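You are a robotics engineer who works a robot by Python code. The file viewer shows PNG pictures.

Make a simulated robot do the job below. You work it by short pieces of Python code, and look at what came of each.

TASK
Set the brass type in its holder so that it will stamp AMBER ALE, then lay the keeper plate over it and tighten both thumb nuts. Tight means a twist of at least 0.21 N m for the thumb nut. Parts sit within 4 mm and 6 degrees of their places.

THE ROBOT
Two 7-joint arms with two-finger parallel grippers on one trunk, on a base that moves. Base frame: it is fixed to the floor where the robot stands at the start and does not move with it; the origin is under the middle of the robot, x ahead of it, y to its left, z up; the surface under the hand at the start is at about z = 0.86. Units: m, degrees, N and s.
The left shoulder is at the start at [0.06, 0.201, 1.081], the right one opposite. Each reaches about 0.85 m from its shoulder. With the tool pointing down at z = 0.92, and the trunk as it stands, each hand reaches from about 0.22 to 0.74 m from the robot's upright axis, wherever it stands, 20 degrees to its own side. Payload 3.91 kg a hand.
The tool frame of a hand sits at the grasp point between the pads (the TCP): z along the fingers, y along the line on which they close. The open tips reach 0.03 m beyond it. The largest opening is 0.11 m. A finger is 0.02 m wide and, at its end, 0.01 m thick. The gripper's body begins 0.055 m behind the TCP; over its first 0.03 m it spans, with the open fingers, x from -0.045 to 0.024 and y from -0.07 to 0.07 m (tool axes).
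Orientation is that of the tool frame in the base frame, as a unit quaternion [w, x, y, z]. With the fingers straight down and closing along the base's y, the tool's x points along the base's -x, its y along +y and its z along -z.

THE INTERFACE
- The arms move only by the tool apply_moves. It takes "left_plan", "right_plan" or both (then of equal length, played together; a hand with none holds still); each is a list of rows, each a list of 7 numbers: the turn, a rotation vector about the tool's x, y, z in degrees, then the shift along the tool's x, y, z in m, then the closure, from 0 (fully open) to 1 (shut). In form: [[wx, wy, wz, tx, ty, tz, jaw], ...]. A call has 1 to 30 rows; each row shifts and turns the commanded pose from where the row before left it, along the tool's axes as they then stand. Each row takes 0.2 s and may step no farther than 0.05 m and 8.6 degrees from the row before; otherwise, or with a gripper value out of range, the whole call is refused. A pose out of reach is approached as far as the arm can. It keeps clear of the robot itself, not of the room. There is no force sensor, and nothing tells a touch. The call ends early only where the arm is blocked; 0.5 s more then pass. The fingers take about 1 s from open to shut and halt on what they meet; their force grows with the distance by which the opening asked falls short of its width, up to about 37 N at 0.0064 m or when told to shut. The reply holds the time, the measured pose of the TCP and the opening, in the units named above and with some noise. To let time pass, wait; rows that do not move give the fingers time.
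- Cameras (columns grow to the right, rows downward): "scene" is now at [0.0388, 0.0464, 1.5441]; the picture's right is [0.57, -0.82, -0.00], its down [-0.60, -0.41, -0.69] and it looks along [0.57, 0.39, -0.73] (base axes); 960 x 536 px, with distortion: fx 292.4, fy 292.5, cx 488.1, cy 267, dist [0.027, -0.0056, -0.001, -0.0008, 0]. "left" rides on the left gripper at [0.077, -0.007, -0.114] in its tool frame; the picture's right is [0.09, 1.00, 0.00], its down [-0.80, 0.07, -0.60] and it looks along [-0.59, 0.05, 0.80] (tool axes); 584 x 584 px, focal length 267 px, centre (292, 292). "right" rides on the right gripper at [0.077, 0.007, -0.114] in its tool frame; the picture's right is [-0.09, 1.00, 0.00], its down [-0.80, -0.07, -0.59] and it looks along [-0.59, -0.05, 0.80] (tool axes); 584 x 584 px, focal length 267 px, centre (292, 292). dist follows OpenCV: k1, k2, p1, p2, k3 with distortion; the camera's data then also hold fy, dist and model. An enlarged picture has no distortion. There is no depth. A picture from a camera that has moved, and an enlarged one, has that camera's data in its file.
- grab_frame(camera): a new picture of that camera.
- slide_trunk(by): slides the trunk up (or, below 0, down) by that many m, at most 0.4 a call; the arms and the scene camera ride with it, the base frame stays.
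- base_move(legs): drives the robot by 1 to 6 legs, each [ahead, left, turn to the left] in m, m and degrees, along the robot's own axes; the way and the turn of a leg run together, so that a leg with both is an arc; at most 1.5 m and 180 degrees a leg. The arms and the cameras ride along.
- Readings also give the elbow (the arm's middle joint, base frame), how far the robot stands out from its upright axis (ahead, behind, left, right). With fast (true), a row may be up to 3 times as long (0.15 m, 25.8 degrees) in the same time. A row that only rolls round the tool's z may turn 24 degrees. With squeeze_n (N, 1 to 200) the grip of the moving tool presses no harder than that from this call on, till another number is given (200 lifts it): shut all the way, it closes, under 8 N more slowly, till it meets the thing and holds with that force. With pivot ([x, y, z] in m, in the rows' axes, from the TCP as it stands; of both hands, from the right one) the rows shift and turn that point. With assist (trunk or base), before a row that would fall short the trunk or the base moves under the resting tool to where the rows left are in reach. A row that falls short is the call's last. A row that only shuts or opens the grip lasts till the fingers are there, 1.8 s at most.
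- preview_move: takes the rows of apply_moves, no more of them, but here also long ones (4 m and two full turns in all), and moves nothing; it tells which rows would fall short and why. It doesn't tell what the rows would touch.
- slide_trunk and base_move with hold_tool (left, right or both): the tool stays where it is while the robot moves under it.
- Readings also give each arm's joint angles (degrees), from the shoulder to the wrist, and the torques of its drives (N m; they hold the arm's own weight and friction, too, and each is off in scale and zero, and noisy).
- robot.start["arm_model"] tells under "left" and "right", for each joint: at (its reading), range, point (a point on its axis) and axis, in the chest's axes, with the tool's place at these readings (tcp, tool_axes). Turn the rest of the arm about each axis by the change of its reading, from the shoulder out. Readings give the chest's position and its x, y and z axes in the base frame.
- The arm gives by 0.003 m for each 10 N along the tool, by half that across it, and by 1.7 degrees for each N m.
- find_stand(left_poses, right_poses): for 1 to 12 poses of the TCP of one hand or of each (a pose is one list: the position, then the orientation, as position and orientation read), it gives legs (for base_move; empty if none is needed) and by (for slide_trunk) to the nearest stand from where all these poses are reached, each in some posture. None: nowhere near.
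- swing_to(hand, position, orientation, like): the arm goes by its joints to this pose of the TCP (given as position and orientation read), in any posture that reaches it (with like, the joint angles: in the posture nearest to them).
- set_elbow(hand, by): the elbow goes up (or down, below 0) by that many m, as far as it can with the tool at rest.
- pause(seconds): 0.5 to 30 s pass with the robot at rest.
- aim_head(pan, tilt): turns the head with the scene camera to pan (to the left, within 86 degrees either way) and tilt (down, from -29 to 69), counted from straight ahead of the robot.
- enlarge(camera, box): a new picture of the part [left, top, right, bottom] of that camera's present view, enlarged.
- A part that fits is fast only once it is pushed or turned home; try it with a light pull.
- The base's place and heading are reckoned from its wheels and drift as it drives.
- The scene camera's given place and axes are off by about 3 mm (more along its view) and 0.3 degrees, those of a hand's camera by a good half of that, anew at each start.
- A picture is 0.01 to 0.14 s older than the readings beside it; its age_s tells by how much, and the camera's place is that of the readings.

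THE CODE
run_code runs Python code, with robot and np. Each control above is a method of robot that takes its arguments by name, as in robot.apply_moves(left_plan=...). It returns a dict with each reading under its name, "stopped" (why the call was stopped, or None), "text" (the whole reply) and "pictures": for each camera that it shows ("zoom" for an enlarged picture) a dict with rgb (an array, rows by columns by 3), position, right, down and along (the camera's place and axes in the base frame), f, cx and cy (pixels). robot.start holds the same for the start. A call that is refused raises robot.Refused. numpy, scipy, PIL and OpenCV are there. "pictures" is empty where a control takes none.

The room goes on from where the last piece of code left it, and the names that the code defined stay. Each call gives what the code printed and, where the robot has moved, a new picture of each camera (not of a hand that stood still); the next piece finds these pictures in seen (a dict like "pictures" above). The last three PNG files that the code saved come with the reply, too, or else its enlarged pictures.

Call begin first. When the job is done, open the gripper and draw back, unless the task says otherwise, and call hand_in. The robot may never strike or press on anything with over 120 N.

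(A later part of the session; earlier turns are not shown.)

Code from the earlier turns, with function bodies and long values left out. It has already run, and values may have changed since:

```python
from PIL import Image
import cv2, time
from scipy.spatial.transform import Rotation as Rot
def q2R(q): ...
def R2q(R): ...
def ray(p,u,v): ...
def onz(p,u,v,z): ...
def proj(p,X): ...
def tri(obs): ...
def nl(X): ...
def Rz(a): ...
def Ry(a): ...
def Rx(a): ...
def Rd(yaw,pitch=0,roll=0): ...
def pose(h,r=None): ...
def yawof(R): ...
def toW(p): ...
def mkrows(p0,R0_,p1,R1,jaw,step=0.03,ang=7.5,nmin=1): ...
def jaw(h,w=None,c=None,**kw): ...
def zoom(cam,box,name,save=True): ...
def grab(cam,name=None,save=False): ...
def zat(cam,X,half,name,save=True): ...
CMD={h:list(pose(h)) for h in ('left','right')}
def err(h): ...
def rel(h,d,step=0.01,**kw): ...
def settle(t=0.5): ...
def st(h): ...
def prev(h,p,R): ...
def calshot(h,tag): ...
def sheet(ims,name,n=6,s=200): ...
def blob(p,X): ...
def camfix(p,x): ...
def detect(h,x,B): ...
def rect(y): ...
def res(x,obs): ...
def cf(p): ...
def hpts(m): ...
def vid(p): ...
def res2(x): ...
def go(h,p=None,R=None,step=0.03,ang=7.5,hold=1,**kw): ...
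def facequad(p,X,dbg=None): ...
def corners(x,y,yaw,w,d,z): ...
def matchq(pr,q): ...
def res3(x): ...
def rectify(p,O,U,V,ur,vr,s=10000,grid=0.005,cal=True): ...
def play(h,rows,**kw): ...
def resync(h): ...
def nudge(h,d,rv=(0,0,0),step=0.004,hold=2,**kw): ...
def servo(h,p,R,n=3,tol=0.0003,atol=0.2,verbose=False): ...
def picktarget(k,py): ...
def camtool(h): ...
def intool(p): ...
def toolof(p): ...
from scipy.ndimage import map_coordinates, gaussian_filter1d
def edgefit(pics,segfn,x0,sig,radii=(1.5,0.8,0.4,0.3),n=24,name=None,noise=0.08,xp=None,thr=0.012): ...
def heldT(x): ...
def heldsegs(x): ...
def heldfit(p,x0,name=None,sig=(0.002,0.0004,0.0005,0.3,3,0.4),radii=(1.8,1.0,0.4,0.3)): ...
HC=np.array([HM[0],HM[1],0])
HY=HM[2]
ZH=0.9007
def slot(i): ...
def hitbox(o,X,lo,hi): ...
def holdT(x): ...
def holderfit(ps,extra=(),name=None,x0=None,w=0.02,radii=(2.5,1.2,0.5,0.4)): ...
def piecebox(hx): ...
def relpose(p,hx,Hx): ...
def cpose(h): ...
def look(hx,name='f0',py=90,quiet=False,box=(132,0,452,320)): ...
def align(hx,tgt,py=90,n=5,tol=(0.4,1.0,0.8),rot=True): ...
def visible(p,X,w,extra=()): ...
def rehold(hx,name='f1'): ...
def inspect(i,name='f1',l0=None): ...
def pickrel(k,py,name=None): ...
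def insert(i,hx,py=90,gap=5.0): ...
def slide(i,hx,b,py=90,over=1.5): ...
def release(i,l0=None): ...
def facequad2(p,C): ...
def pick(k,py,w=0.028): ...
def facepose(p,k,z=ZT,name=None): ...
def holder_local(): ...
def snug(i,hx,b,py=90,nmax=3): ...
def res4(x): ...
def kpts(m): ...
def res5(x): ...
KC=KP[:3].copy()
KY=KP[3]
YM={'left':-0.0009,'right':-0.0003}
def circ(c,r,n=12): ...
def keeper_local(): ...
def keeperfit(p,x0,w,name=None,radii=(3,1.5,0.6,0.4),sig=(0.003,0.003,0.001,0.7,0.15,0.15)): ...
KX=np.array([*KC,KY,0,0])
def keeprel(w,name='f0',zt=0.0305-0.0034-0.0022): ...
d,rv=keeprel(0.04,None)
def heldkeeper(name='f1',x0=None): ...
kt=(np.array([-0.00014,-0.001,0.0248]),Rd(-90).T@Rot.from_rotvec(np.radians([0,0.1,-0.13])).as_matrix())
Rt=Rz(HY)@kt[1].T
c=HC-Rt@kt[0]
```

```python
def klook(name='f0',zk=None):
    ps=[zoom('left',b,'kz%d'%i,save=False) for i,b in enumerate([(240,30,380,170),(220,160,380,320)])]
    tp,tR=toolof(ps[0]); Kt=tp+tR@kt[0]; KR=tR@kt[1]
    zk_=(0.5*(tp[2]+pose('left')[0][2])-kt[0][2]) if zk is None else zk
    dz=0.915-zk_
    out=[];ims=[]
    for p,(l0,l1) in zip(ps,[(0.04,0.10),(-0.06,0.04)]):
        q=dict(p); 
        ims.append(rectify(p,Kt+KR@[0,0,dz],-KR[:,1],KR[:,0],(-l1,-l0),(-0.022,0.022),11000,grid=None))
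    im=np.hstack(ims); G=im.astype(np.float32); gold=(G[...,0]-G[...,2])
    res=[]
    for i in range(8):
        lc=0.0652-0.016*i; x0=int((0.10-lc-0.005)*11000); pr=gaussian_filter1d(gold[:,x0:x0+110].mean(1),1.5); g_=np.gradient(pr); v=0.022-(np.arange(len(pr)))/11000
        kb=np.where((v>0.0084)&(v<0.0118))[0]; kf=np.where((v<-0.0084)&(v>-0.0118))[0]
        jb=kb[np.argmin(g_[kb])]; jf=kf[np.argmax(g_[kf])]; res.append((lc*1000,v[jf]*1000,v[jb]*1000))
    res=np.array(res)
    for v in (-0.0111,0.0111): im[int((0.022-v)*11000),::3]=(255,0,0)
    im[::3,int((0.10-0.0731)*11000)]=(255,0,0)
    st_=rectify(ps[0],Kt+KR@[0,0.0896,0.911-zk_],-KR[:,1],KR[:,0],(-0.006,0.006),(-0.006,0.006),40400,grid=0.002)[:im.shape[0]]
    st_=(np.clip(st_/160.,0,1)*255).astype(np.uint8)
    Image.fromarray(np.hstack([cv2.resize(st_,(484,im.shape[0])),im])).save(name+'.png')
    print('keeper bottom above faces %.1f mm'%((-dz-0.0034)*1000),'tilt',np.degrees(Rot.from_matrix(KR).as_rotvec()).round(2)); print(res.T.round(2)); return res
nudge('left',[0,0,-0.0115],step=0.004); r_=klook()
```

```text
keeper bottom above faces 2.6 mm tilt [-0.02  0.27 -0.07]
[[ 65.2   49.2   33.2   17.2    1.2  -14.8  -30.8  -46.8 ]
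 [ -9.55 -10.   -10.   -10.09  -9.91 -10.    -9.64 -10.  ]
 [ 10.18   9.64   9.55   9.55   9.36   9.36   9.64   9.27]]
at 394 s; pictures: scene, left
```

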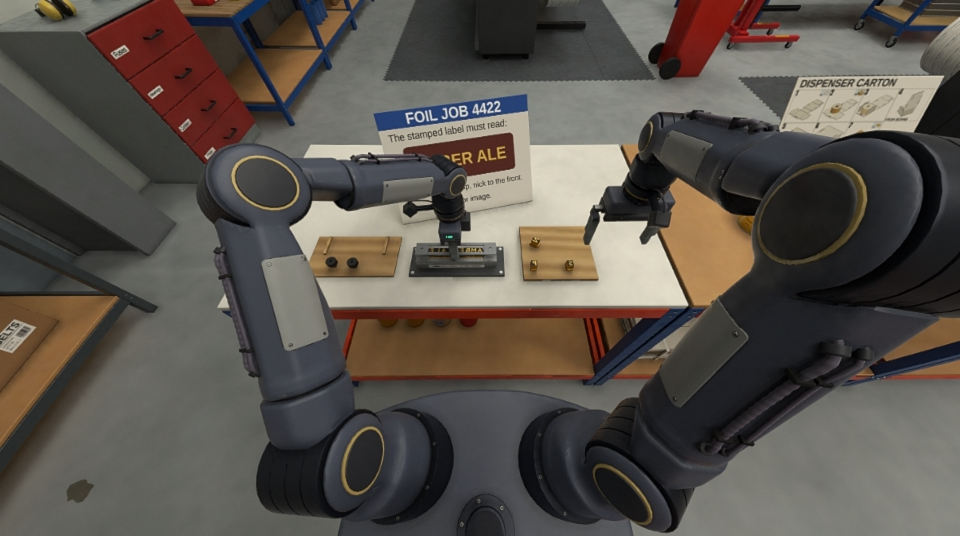

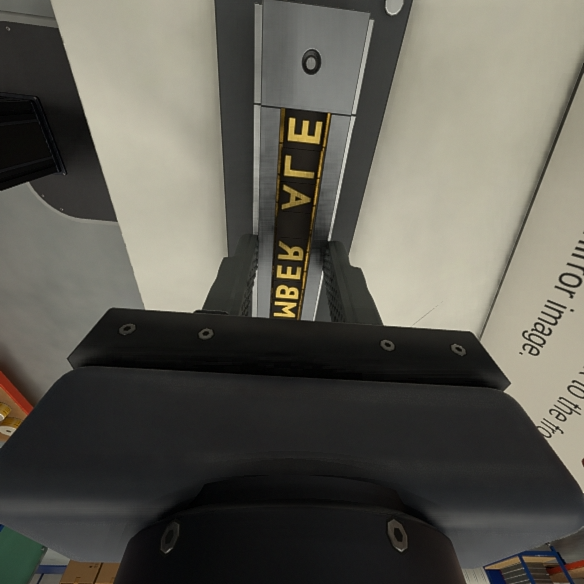

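View /workdir/runs/start0/f0.png

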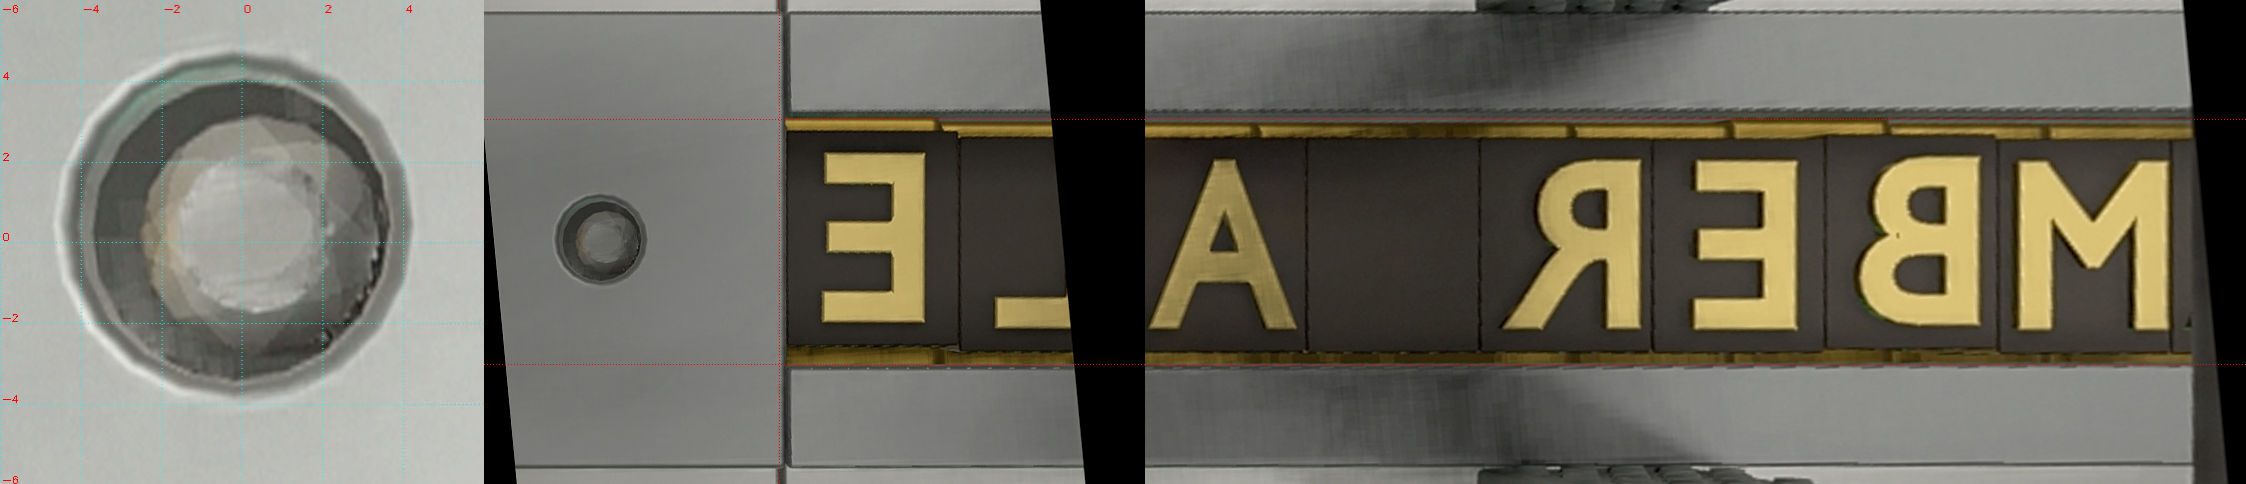

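```python
def klook(name='f0'):
    ps=[zoom('left',b,'kz%d'%i,save=False) for i,b in enumerate([(235,30,385,180),(215,150,385,320)])]
    tp,tR=toolof(ps[0]); Kt=tp+tR@kt[0]; KR=tR@kt[1]
    zk_=(0.5*(tp[2]+pose('left')[0][2])-kt[0][2]); dz=0.915-zk_; s_=8000
    ims=[rectify(p,Kt+KR@[0,0,dz],-KR[:,1],KR[:,0],(-l1,-l0),(-0.022,0.022),s_,grid=None) for p,(l0,l1) in zip(ps,[(0.045,0.10),(-0.06,0.045)])]
    im=np.hstack(ims)
    for v in (-0.0111,0.0111): im[int((0.022-v)*s_),::3]=(255,0,0)
    im[::3,int((0.10-0.0731)*s_)]=(255,0,0)
    st_=rectify(ps[0],Kt+KR@[0,0.0896,0.911-zk_],-KR[:,1],KR[:,0],(-0.006,0.006),(-0.006,0.006),30000,grid=0.002)
    out=np.hstack([cv2.resize(st_,(352,im.shape[0])),im]); 
    if name: Image.fromarray(out).save(name+'.png')
    print('keeper bottom above holder %.1f mm'%((zk_-0.0034-ZH)*1000),'tilt',np.degrees(Rot.from_matrix(KR).as_rotvec()).round(2),'err',err('left')[0].round(1)); return out
o=[]
nudge('left',[0,0.0007,-0.001]); o.append(klook(None))
nudge('left',[0,0,-0.003],step=0.0015); o.append(klook(None))
Image.fromarray(np.vstack(o)).save('f0.png'); zat('scene',[0.5787,0.133,0.92],32,'srow')
```

```text
keeper bottom above holder 16.5 mm tilt [-0.21  0.18 -0.18] err [-1.7  2.7  0.2]
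keeper bottom above holder 14.4 mm tilt [-0.17  0.14 -0.07] err [-1.5  1.6  0.3]
at 395 s; pictures: scene, left, f0.png, srow.png
```

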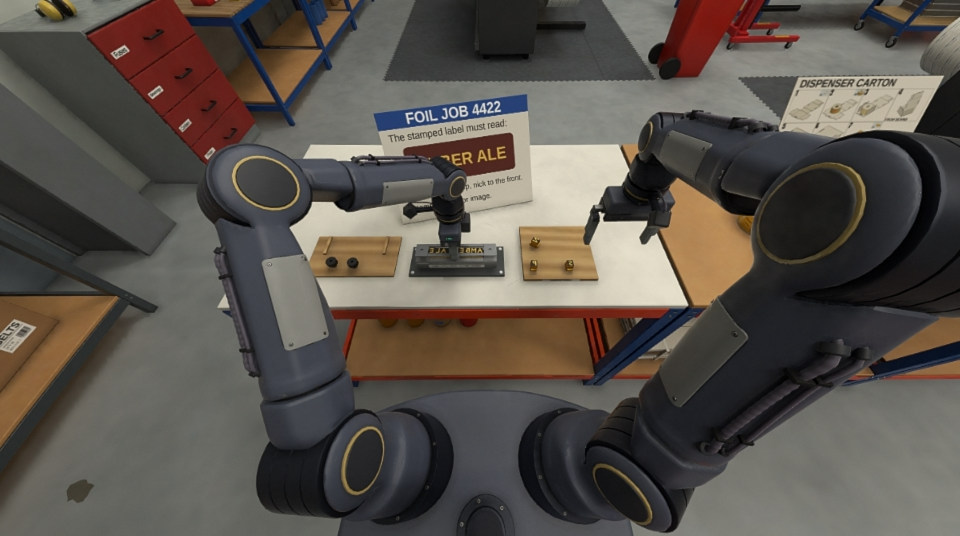

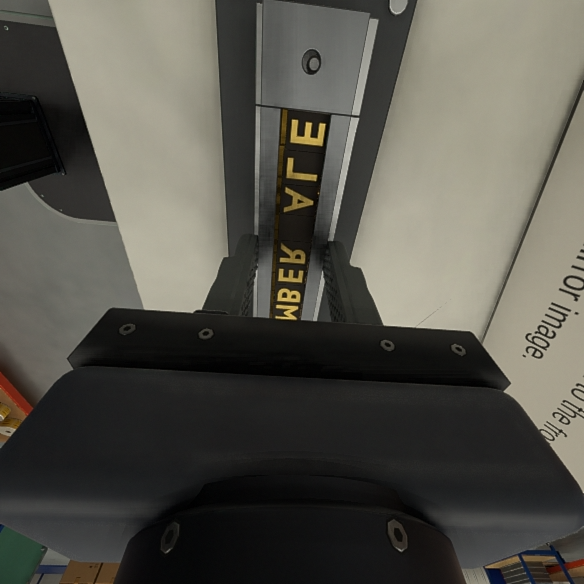

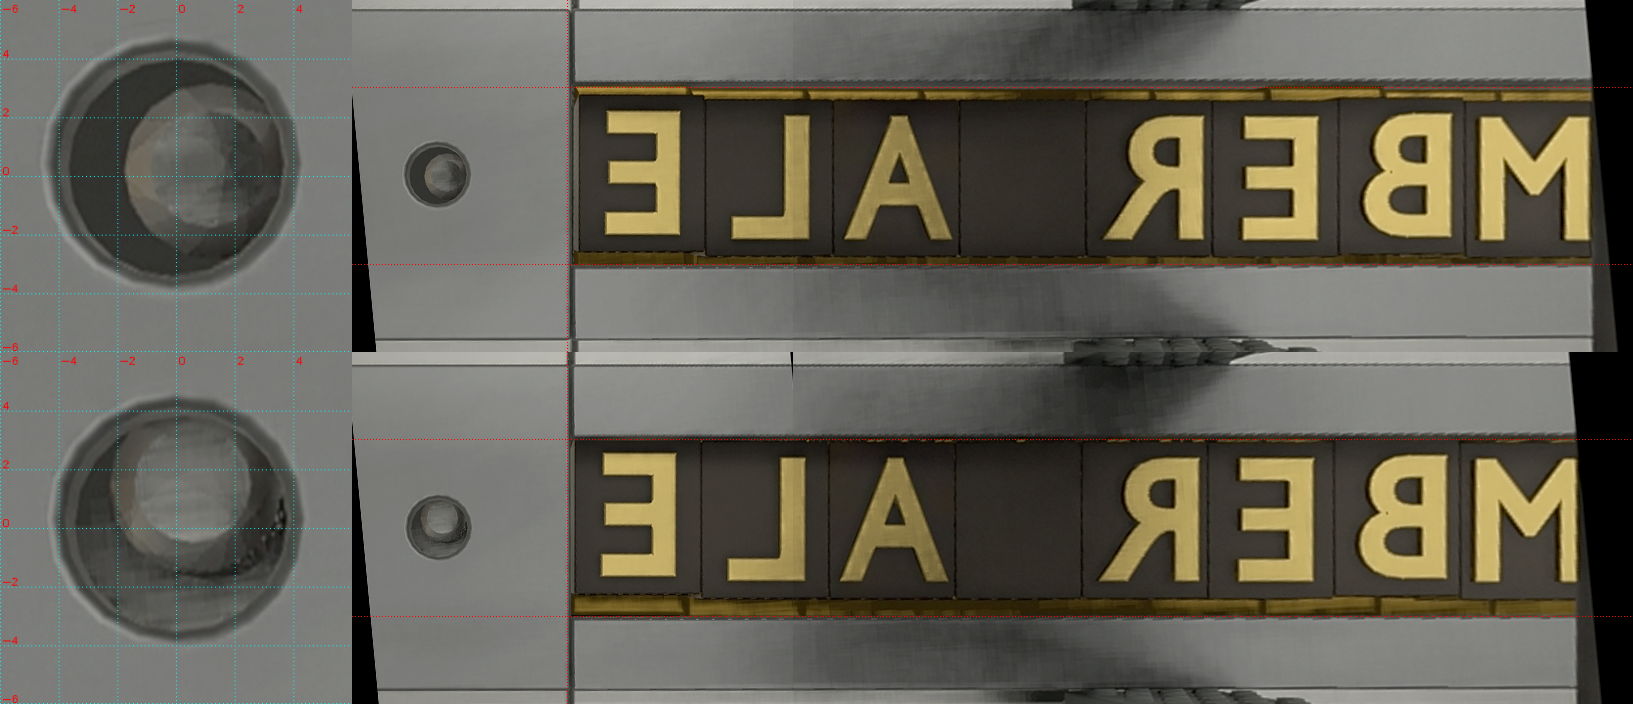

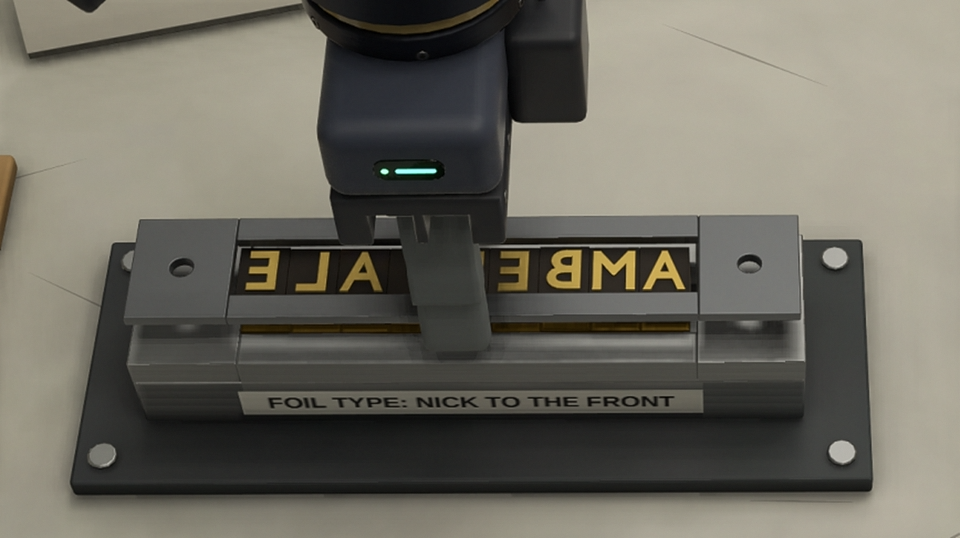

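```python
o=[]
nudge('left',[0.0013,0.0003,0]); o.append(klook(None))
Image.fromarray(np.vstack(o)).save('f0.png')
```

```text
keeper bottom above holder 13.7 mm tilt [-0.08  0.21 -0.13] err [-2.7  1.4  0.3]
at 396 s; pictures: scene, f0.png
```

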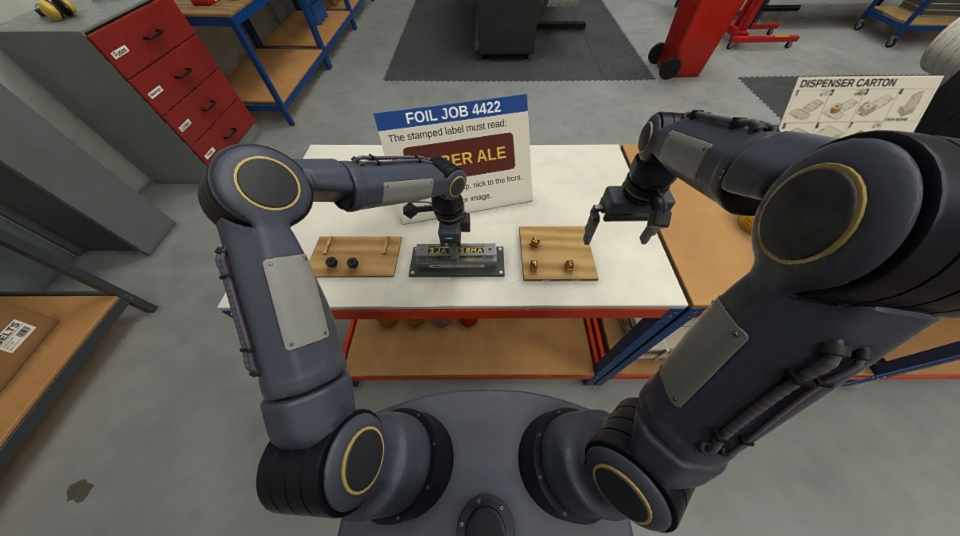

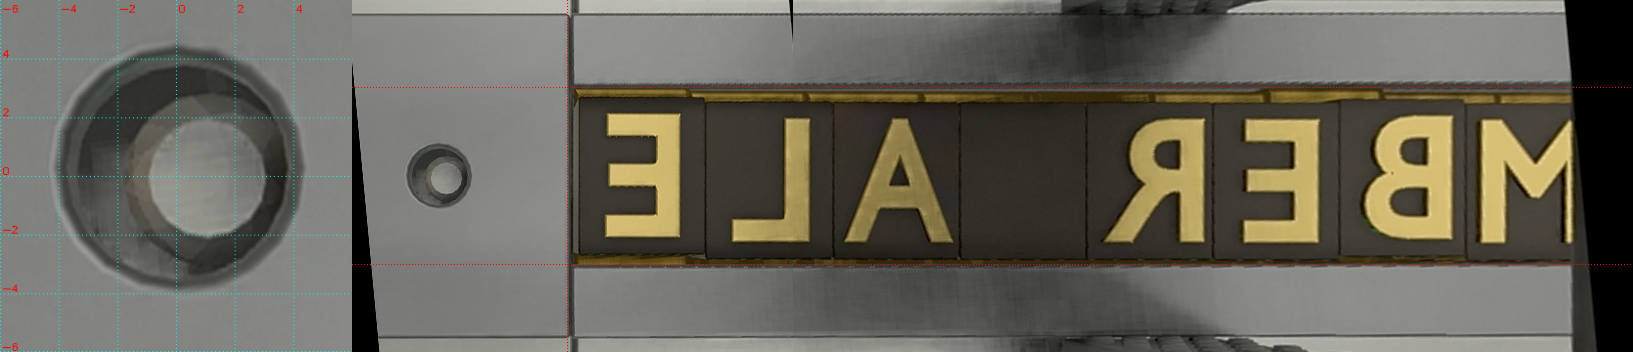

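```python
o=[]
nudge('left',[0.0002,0.0,-0.002],step=0.001); o.append(klook(None))
nudge('left',[0.0,-0.0005,-0.002],step=0.001); o.append(klook(None))
Image.fromarray(np.vstack(o)).save('f0.png'); zat('scene',[0.5787,0.133,0.92],32,'srow')
```

```text
keeper bottom above holder 13.4 mm tilt [-0.29  0.09 -0.12] err [-0.8  2.   2. ]
keeper bottom above holder 13.9 mm tilt [ 0.05  0.26 -0.11] err [-0.8  2.3  3.8]
at 399 s; pictures: scene, f0.png, srow.png
```

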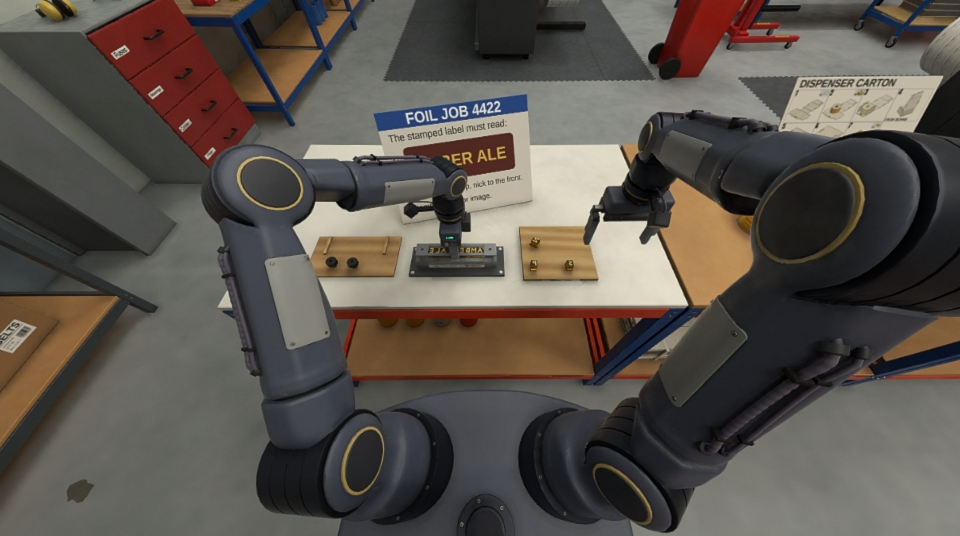

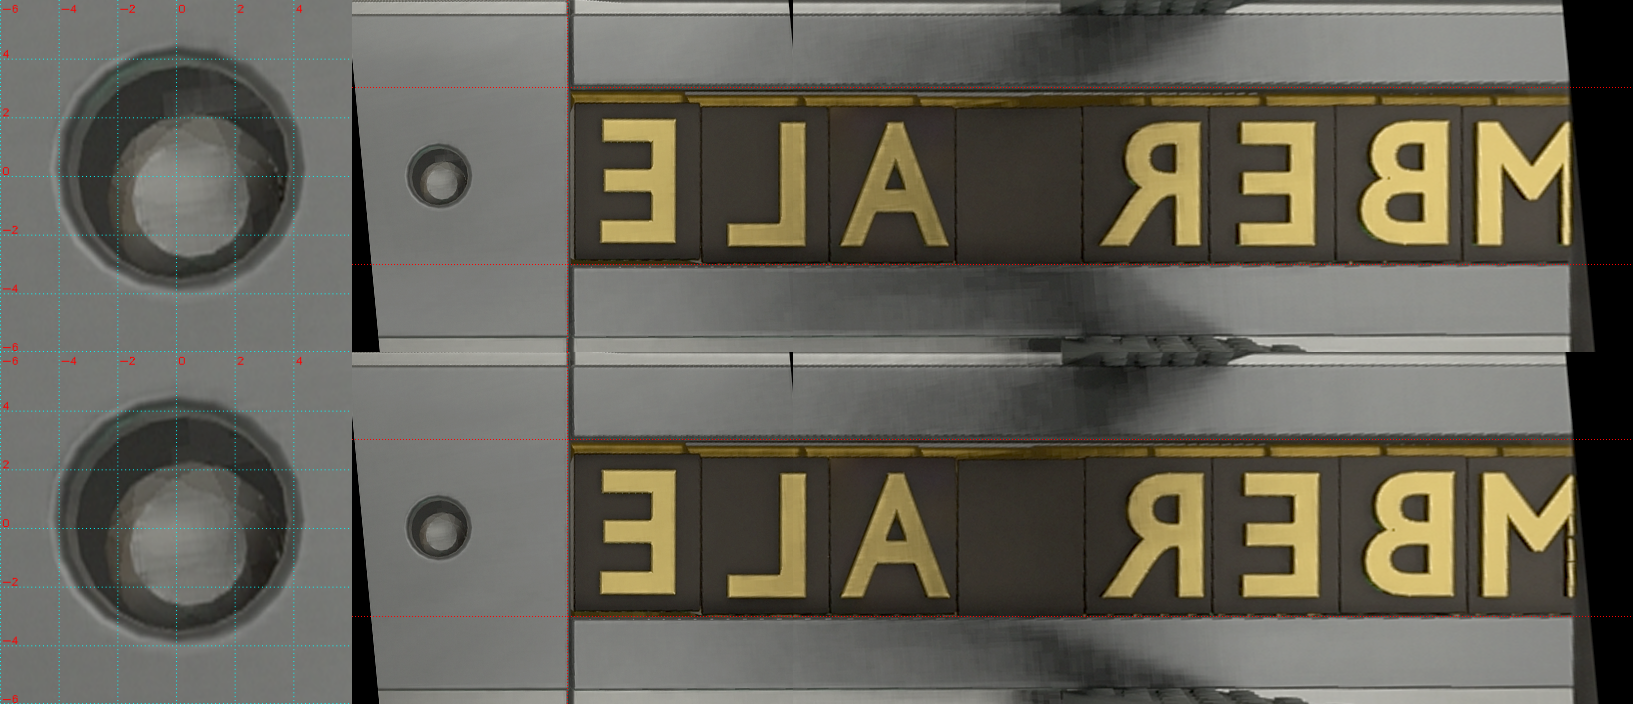

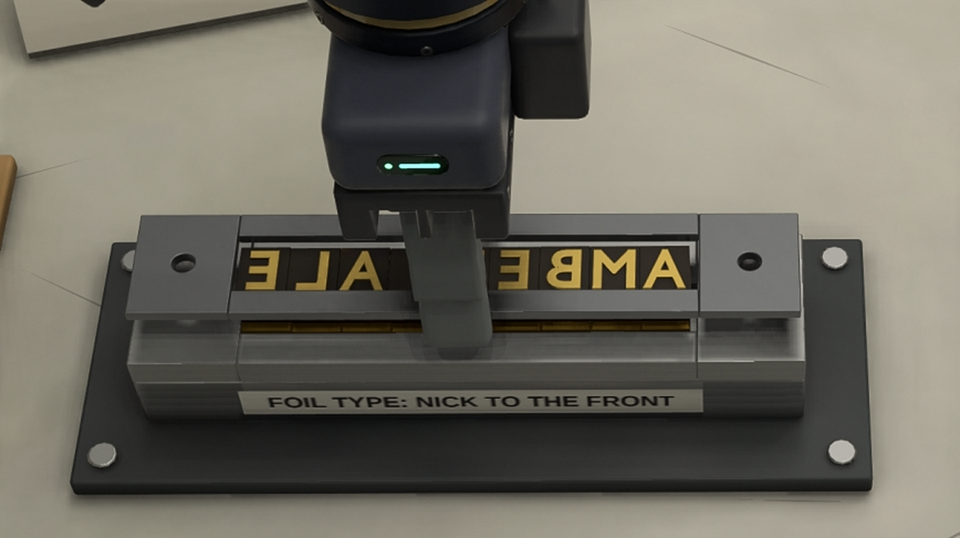

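```python
o=[]
nudge('left',[0,0.0004,0.0018],step=0.001); o.append(klook(None))
nudge('left',[-0.0008,0.0,0],step=0.001); o.append(klook(None))
Image.fromarray(np.vstack(o)).save('f0.png'); zat('scene',[0.5787,0.133,0.92],32,'srow')
```

```text
keeper bottom above holder 13.5 mm tilt [-0.03  0.18 -0.08] err [-0.7  2.1  2. ]
keeper bottom above holder 13.4 mm tilt [-0.09  0.23 -0.2 ] err [-0.5  2.   2.1]
at 400 s; pictures: scene, f0.png, srow.png
```

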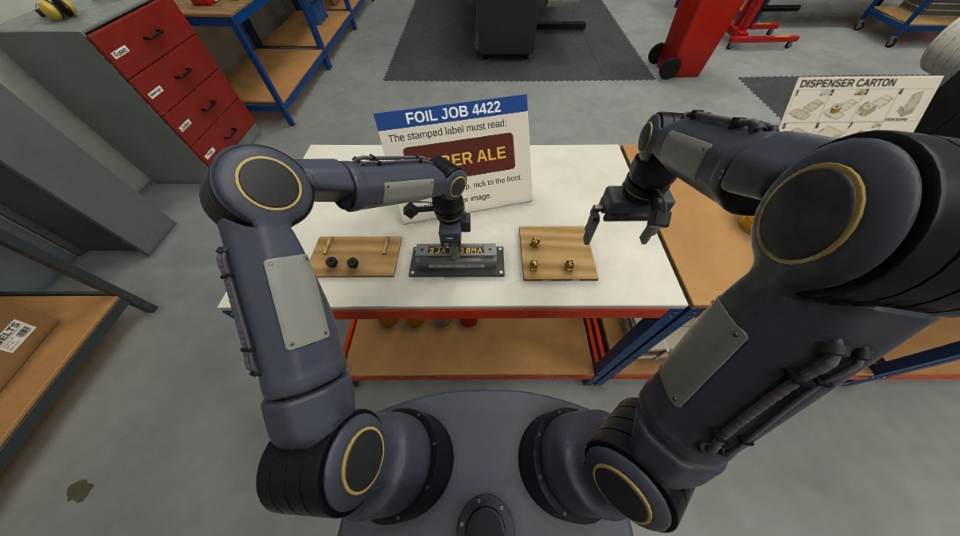

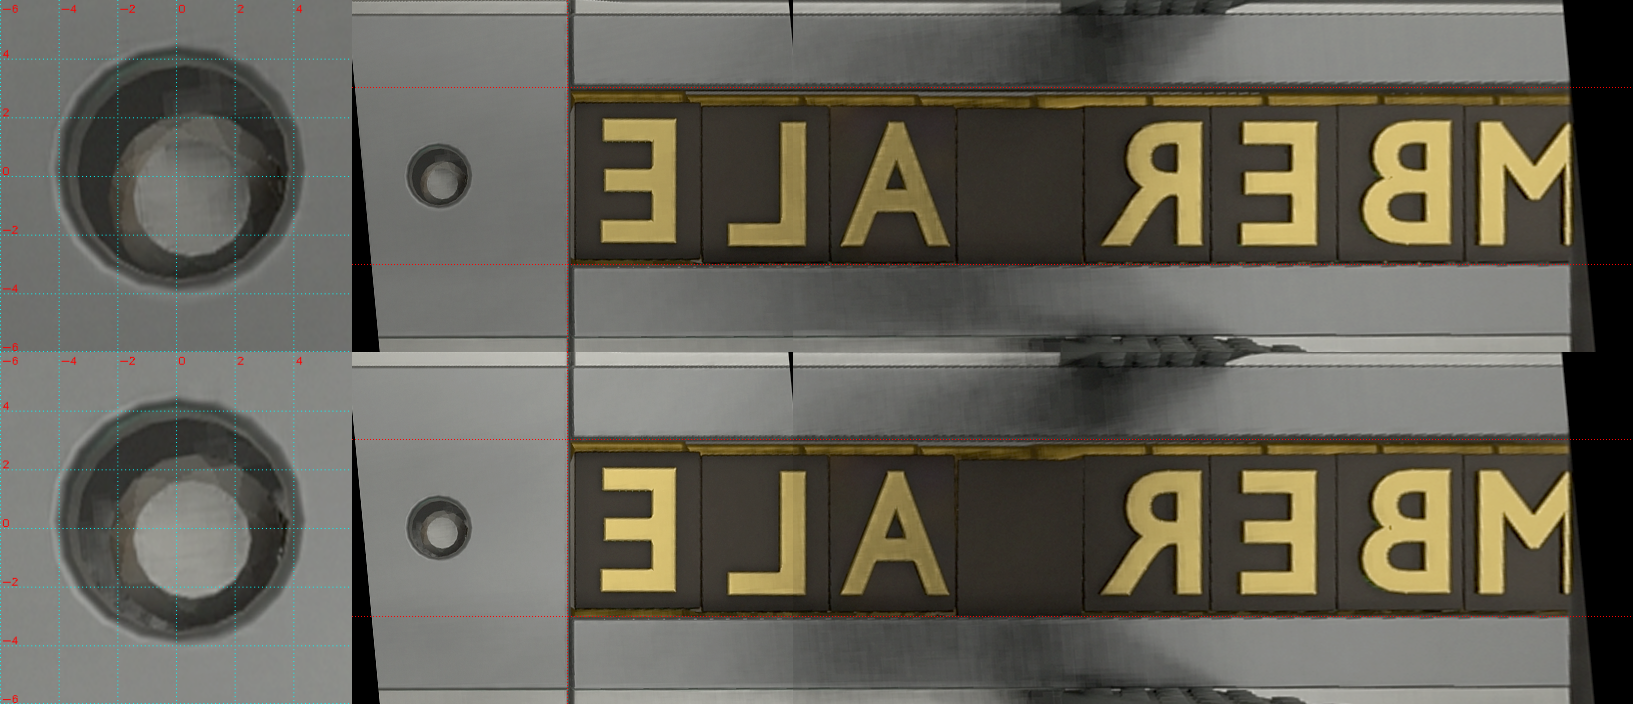

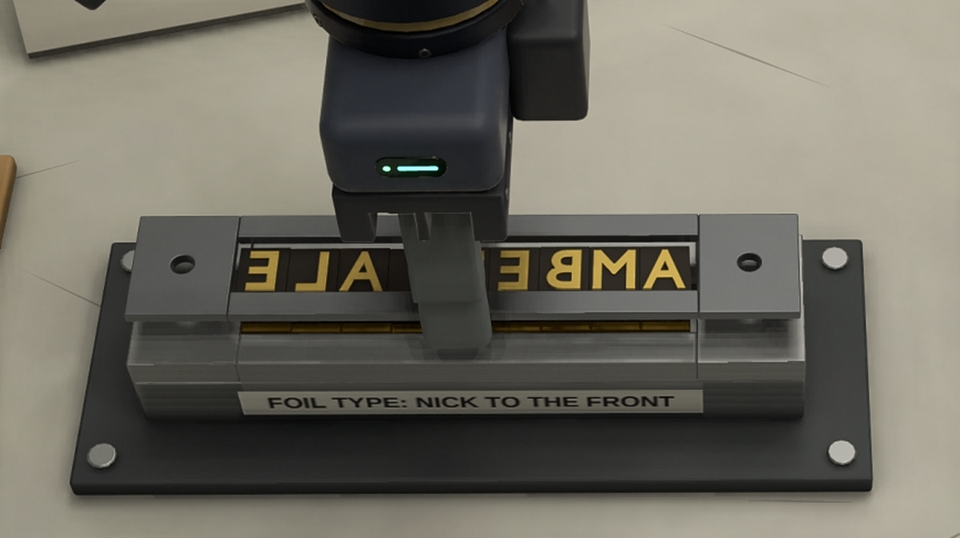

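```python
o=[]
nudge('left',[0,0.0,0.0035],step=0.001); o.append(klook(None))
Image.fromarray(np.vstack(o)).save('f0.png'); zat('scene',[0.5787,0.133,0.92],32,'srow')
```

```text
keeper bottom above holder 15.2 mm tilt [-0.14  0.22 -0.1 ] err [-1.3  0.   0.3]
at 401 s; pictures: scene, f0.png, srow.png
```

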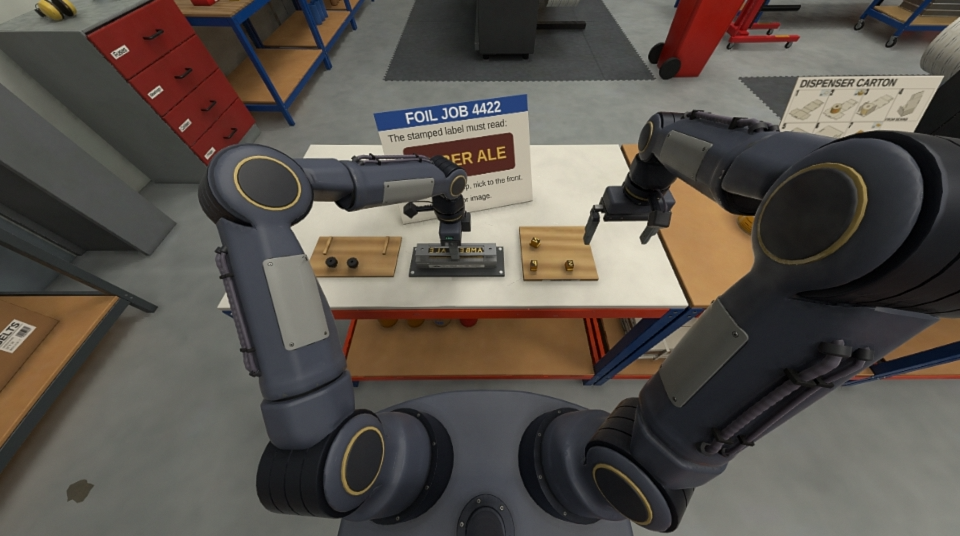

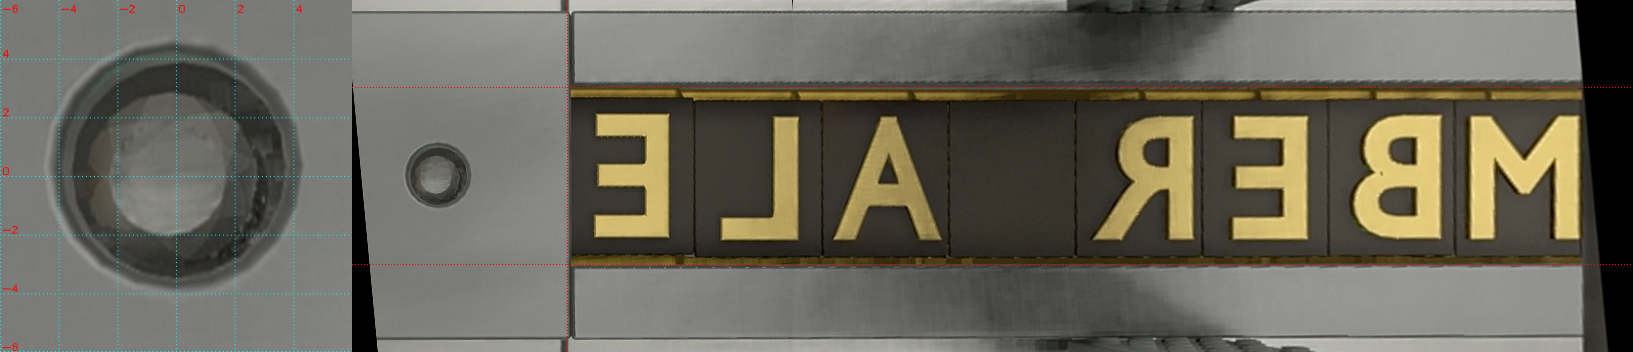

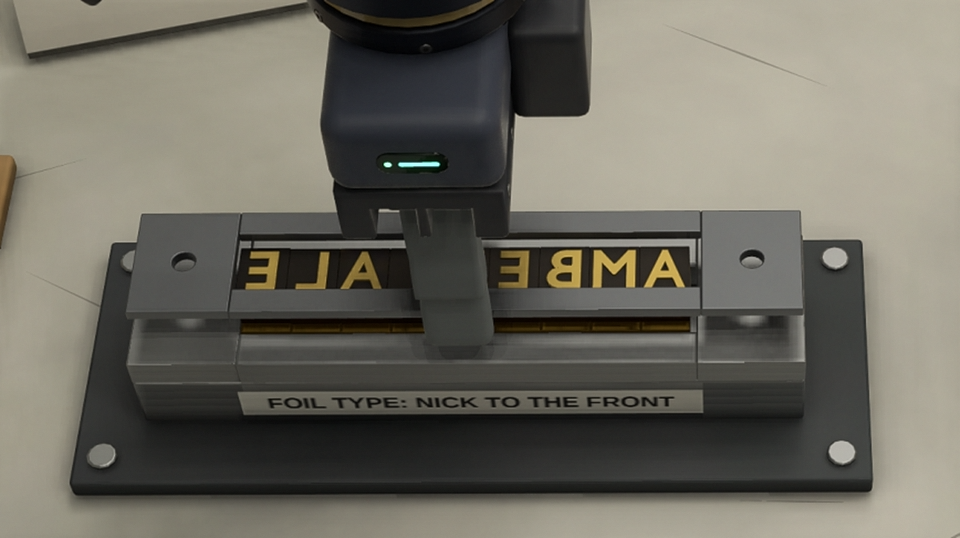

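```python
def kmeas(out):
    G=out.astype(np.float32); y=(G[...,0]-G[...,2]>55)&(G.mean(2)>140)
    def bbox(x0,x1):
        m=y[104:252,x0:x1]; r=np.where(m.sum(1)>3)[0]; c=np.where(m.sum(0)>20)[0]; return (r[0]+r[-1])/2+104,c[-1]+x0
    vE,xE=bbox(580,700); v2,_=bbox(1215,1335); vR,_=bbox(1090,1210)
    return (176-(vE+v2+vR)/3)/8,(xE-679)/8,(vE-v2)/8   # type centre in keeper n (mm); keeper l offset from target (mm)
o=[klook(None)]; print(kmeas(o[-1]))
for k in range(8):
    n_off,l_off,_=kmeas(o[-1]); n_off-=0.1
    ok=abs(n_off)<0.4 and abs(l_off)<0.5
    nudge('left',[n_off*0.7e-3 if abs(n_off)>0.15 else 0,-l_off*0.7e-3 if abs(l_off)>0.2 else 0,-0.0009 if ok else 0],step=0.001); o.append(klook(None)); print(ok,np.round(kmeas(o[-1]),2))
    if err('left')[0][2]>2.8 or pose('left')[0][2]-kt[0][2]-0.0034-ZH<0.0115: break
Image.fromarray(np.vstack(o[-2:])).save('f0.png'); zat('scene',[0.5787,0.133,0.92],32,'srow')
```

```text
keeper bottom above holder 15.2 mm tilt [-0.14  0.22 -0.1 ] err [-1.3  0.   0.3]
(np.float64(-0.0625), np.float64(-1.625), np.float64(-0.25))
keeper bottom above holder 14.7 mm tilt [-0.14  0.15 -0.17] err [-1.1  0.7 -0.4]
False [ 0.48 -0.12 -0.31]
keeper bottom above holder 14.0 mm tilt [-0.16  0.16 -0.14] err [-2.6  0.1 -0.5]
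True [ 0.5  -0.38 -0.25]
keeper bottom above holder 13.1 mm tilt [-0.1   0.16 -0.09] err [-1.9 -0.6 -0.5]
False [ 0.5   0.38 -0.31]
keeper bottom above holder 13.3 mm tilt [-0.08  0.17 -0.05] err [-0.7  1.7 -0.9]
False [-0.58  1.38 -0.31]
keeper bottom above holder 14.6 mm tilt [-0.16  0.18 -0.13] err [-1.7  0.8 -0.2]
False [-0.42 -0.38 -0.31]
keeper bottom above holder 14.2 mm tilt [-0.19  0.17 -0.08] err [0.4 1.1 0.1]
False [-0.44 -0.75 -0.25]
keeper bottom above holder 14.6 mm tilt [-0.05  0.15 -0.13] err [-1.5  0.1  1.4]
False [ 0.6  -0.88 -0.19]
keeper bottom above holder 14.6 mm tilt [-0.21  0.13 -0.11] err [-0.9  0.4  0.8]
False [ 0.54  0.   -0.31]
at 407 s; pictures: scene, f0.png, srow.png
```

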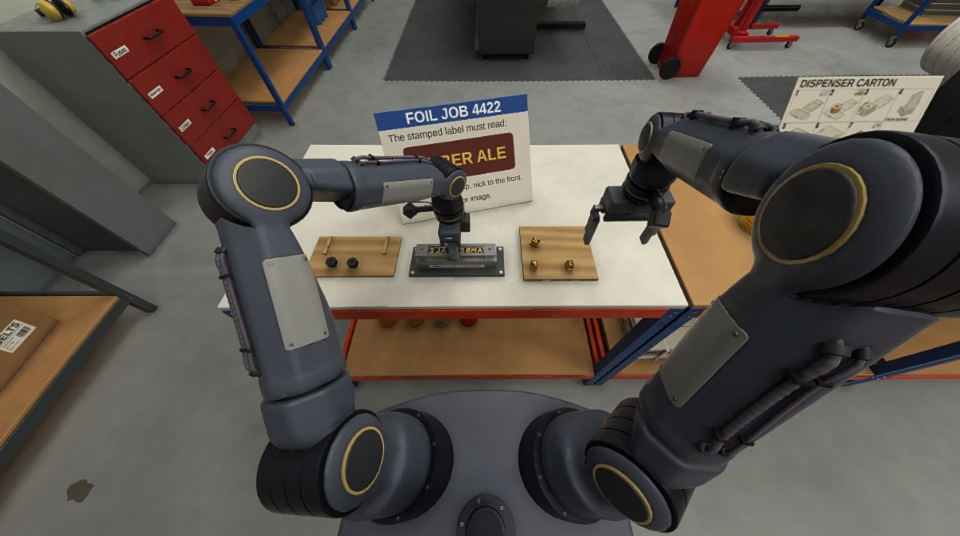

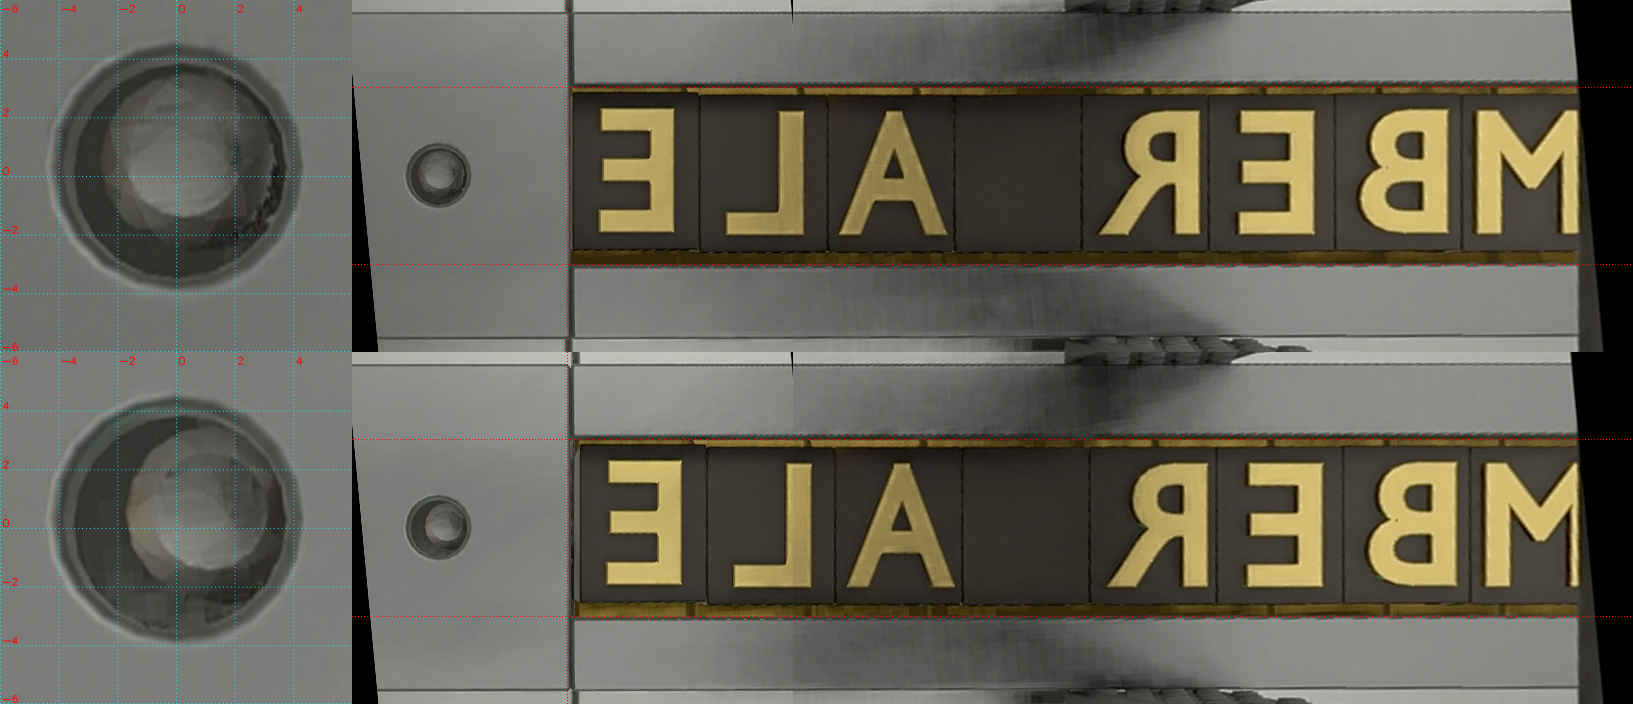

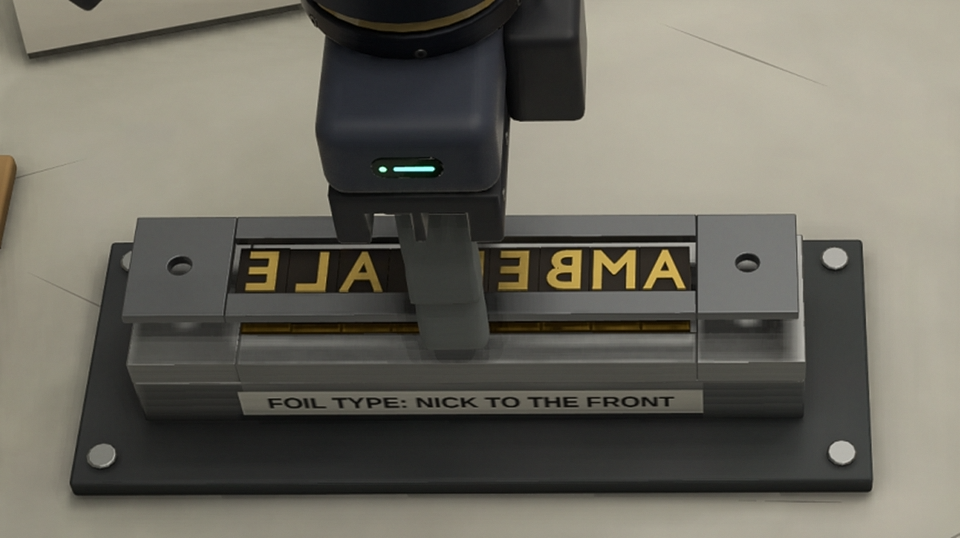

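```python
nudge('left',[0.0002,0,-0.0025],step=0.0025); o=[klook(None)]; print(np.round(kmeas(o[-1]),2))
Image.fromarray(np.vstack(o[-2:])).save('f0.png'); zat('scene',[0.5787,0.133,0.92],32,'srow')
```

```text
keeper bottom above holder 12.4 mm tilt [-0.14  0.16 -0.12] err [-0.5 -0.8  1.1]
[-0.6  -0.25 -0.25]
at 408 s; pictures: scene, f0.png, srow.png
```

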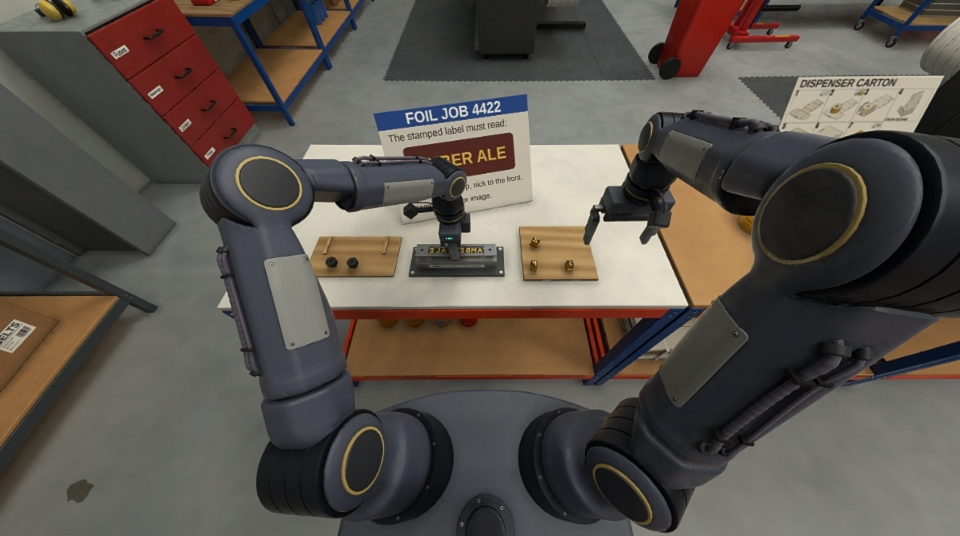

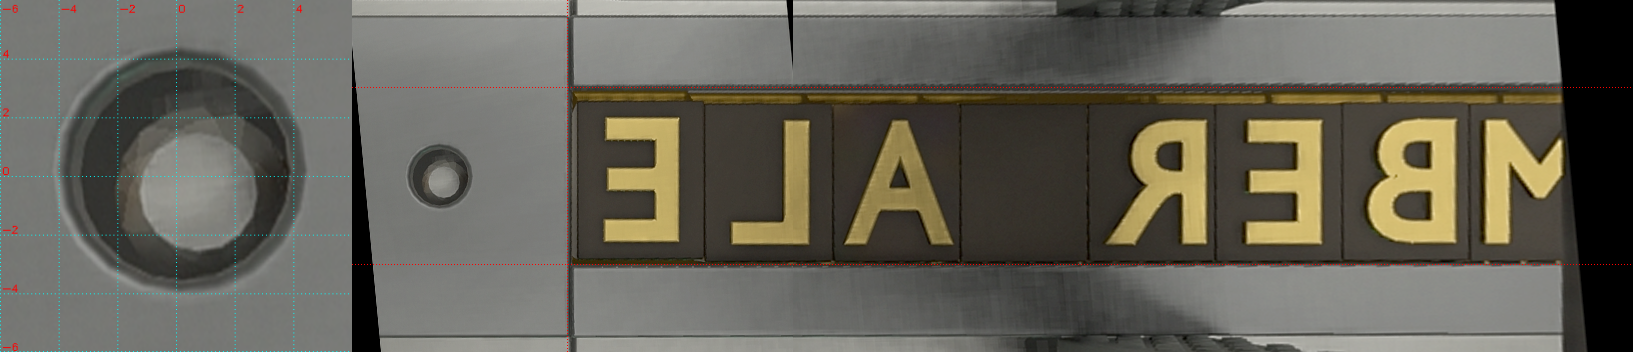

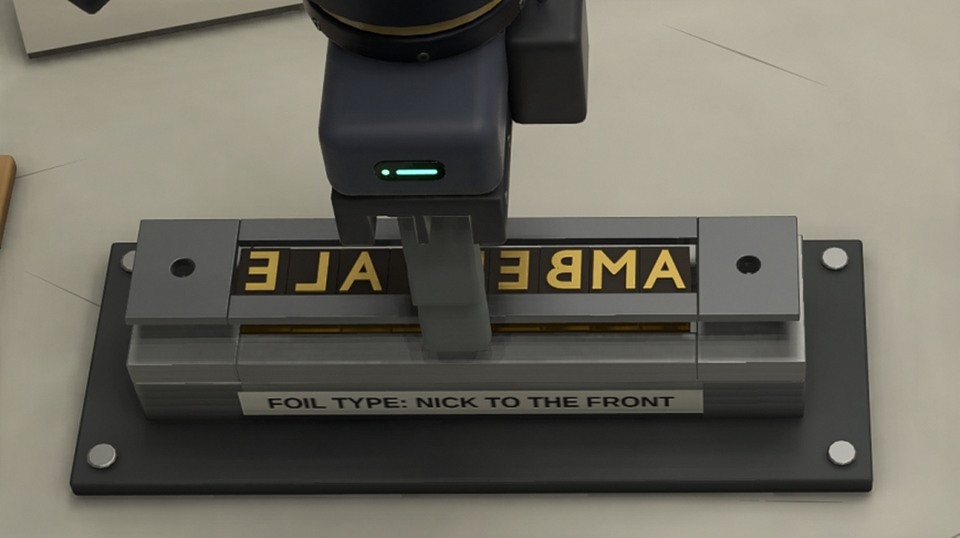

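```python
o=[]
nudge('left',[-0.0004,-0.0004,-0.002],step=0.002); o.append(klook(None))
if err('left')[0][2]<2.2: nudge('left',[0,-0.0002,-0.0025],step=0.0015); o.append(klook(None))
Image.fromarray(np.vstack(o[-2:])).save('f0.png'); zat('scene',[0.5787,0.133,0.92],32,'srow')
```

```text
keeper bottom above holder 10.4 mm tilt [-0.12  0.2  -0.11] err [-0.7  1.4  1.4]
keeper bottom above holder 7.3 mm tilt [-0.23  0.16 -0.13] err [-0.3  2.1  0.2]
at 410 s; pictures: scene, left, f0.png, srow.png
```

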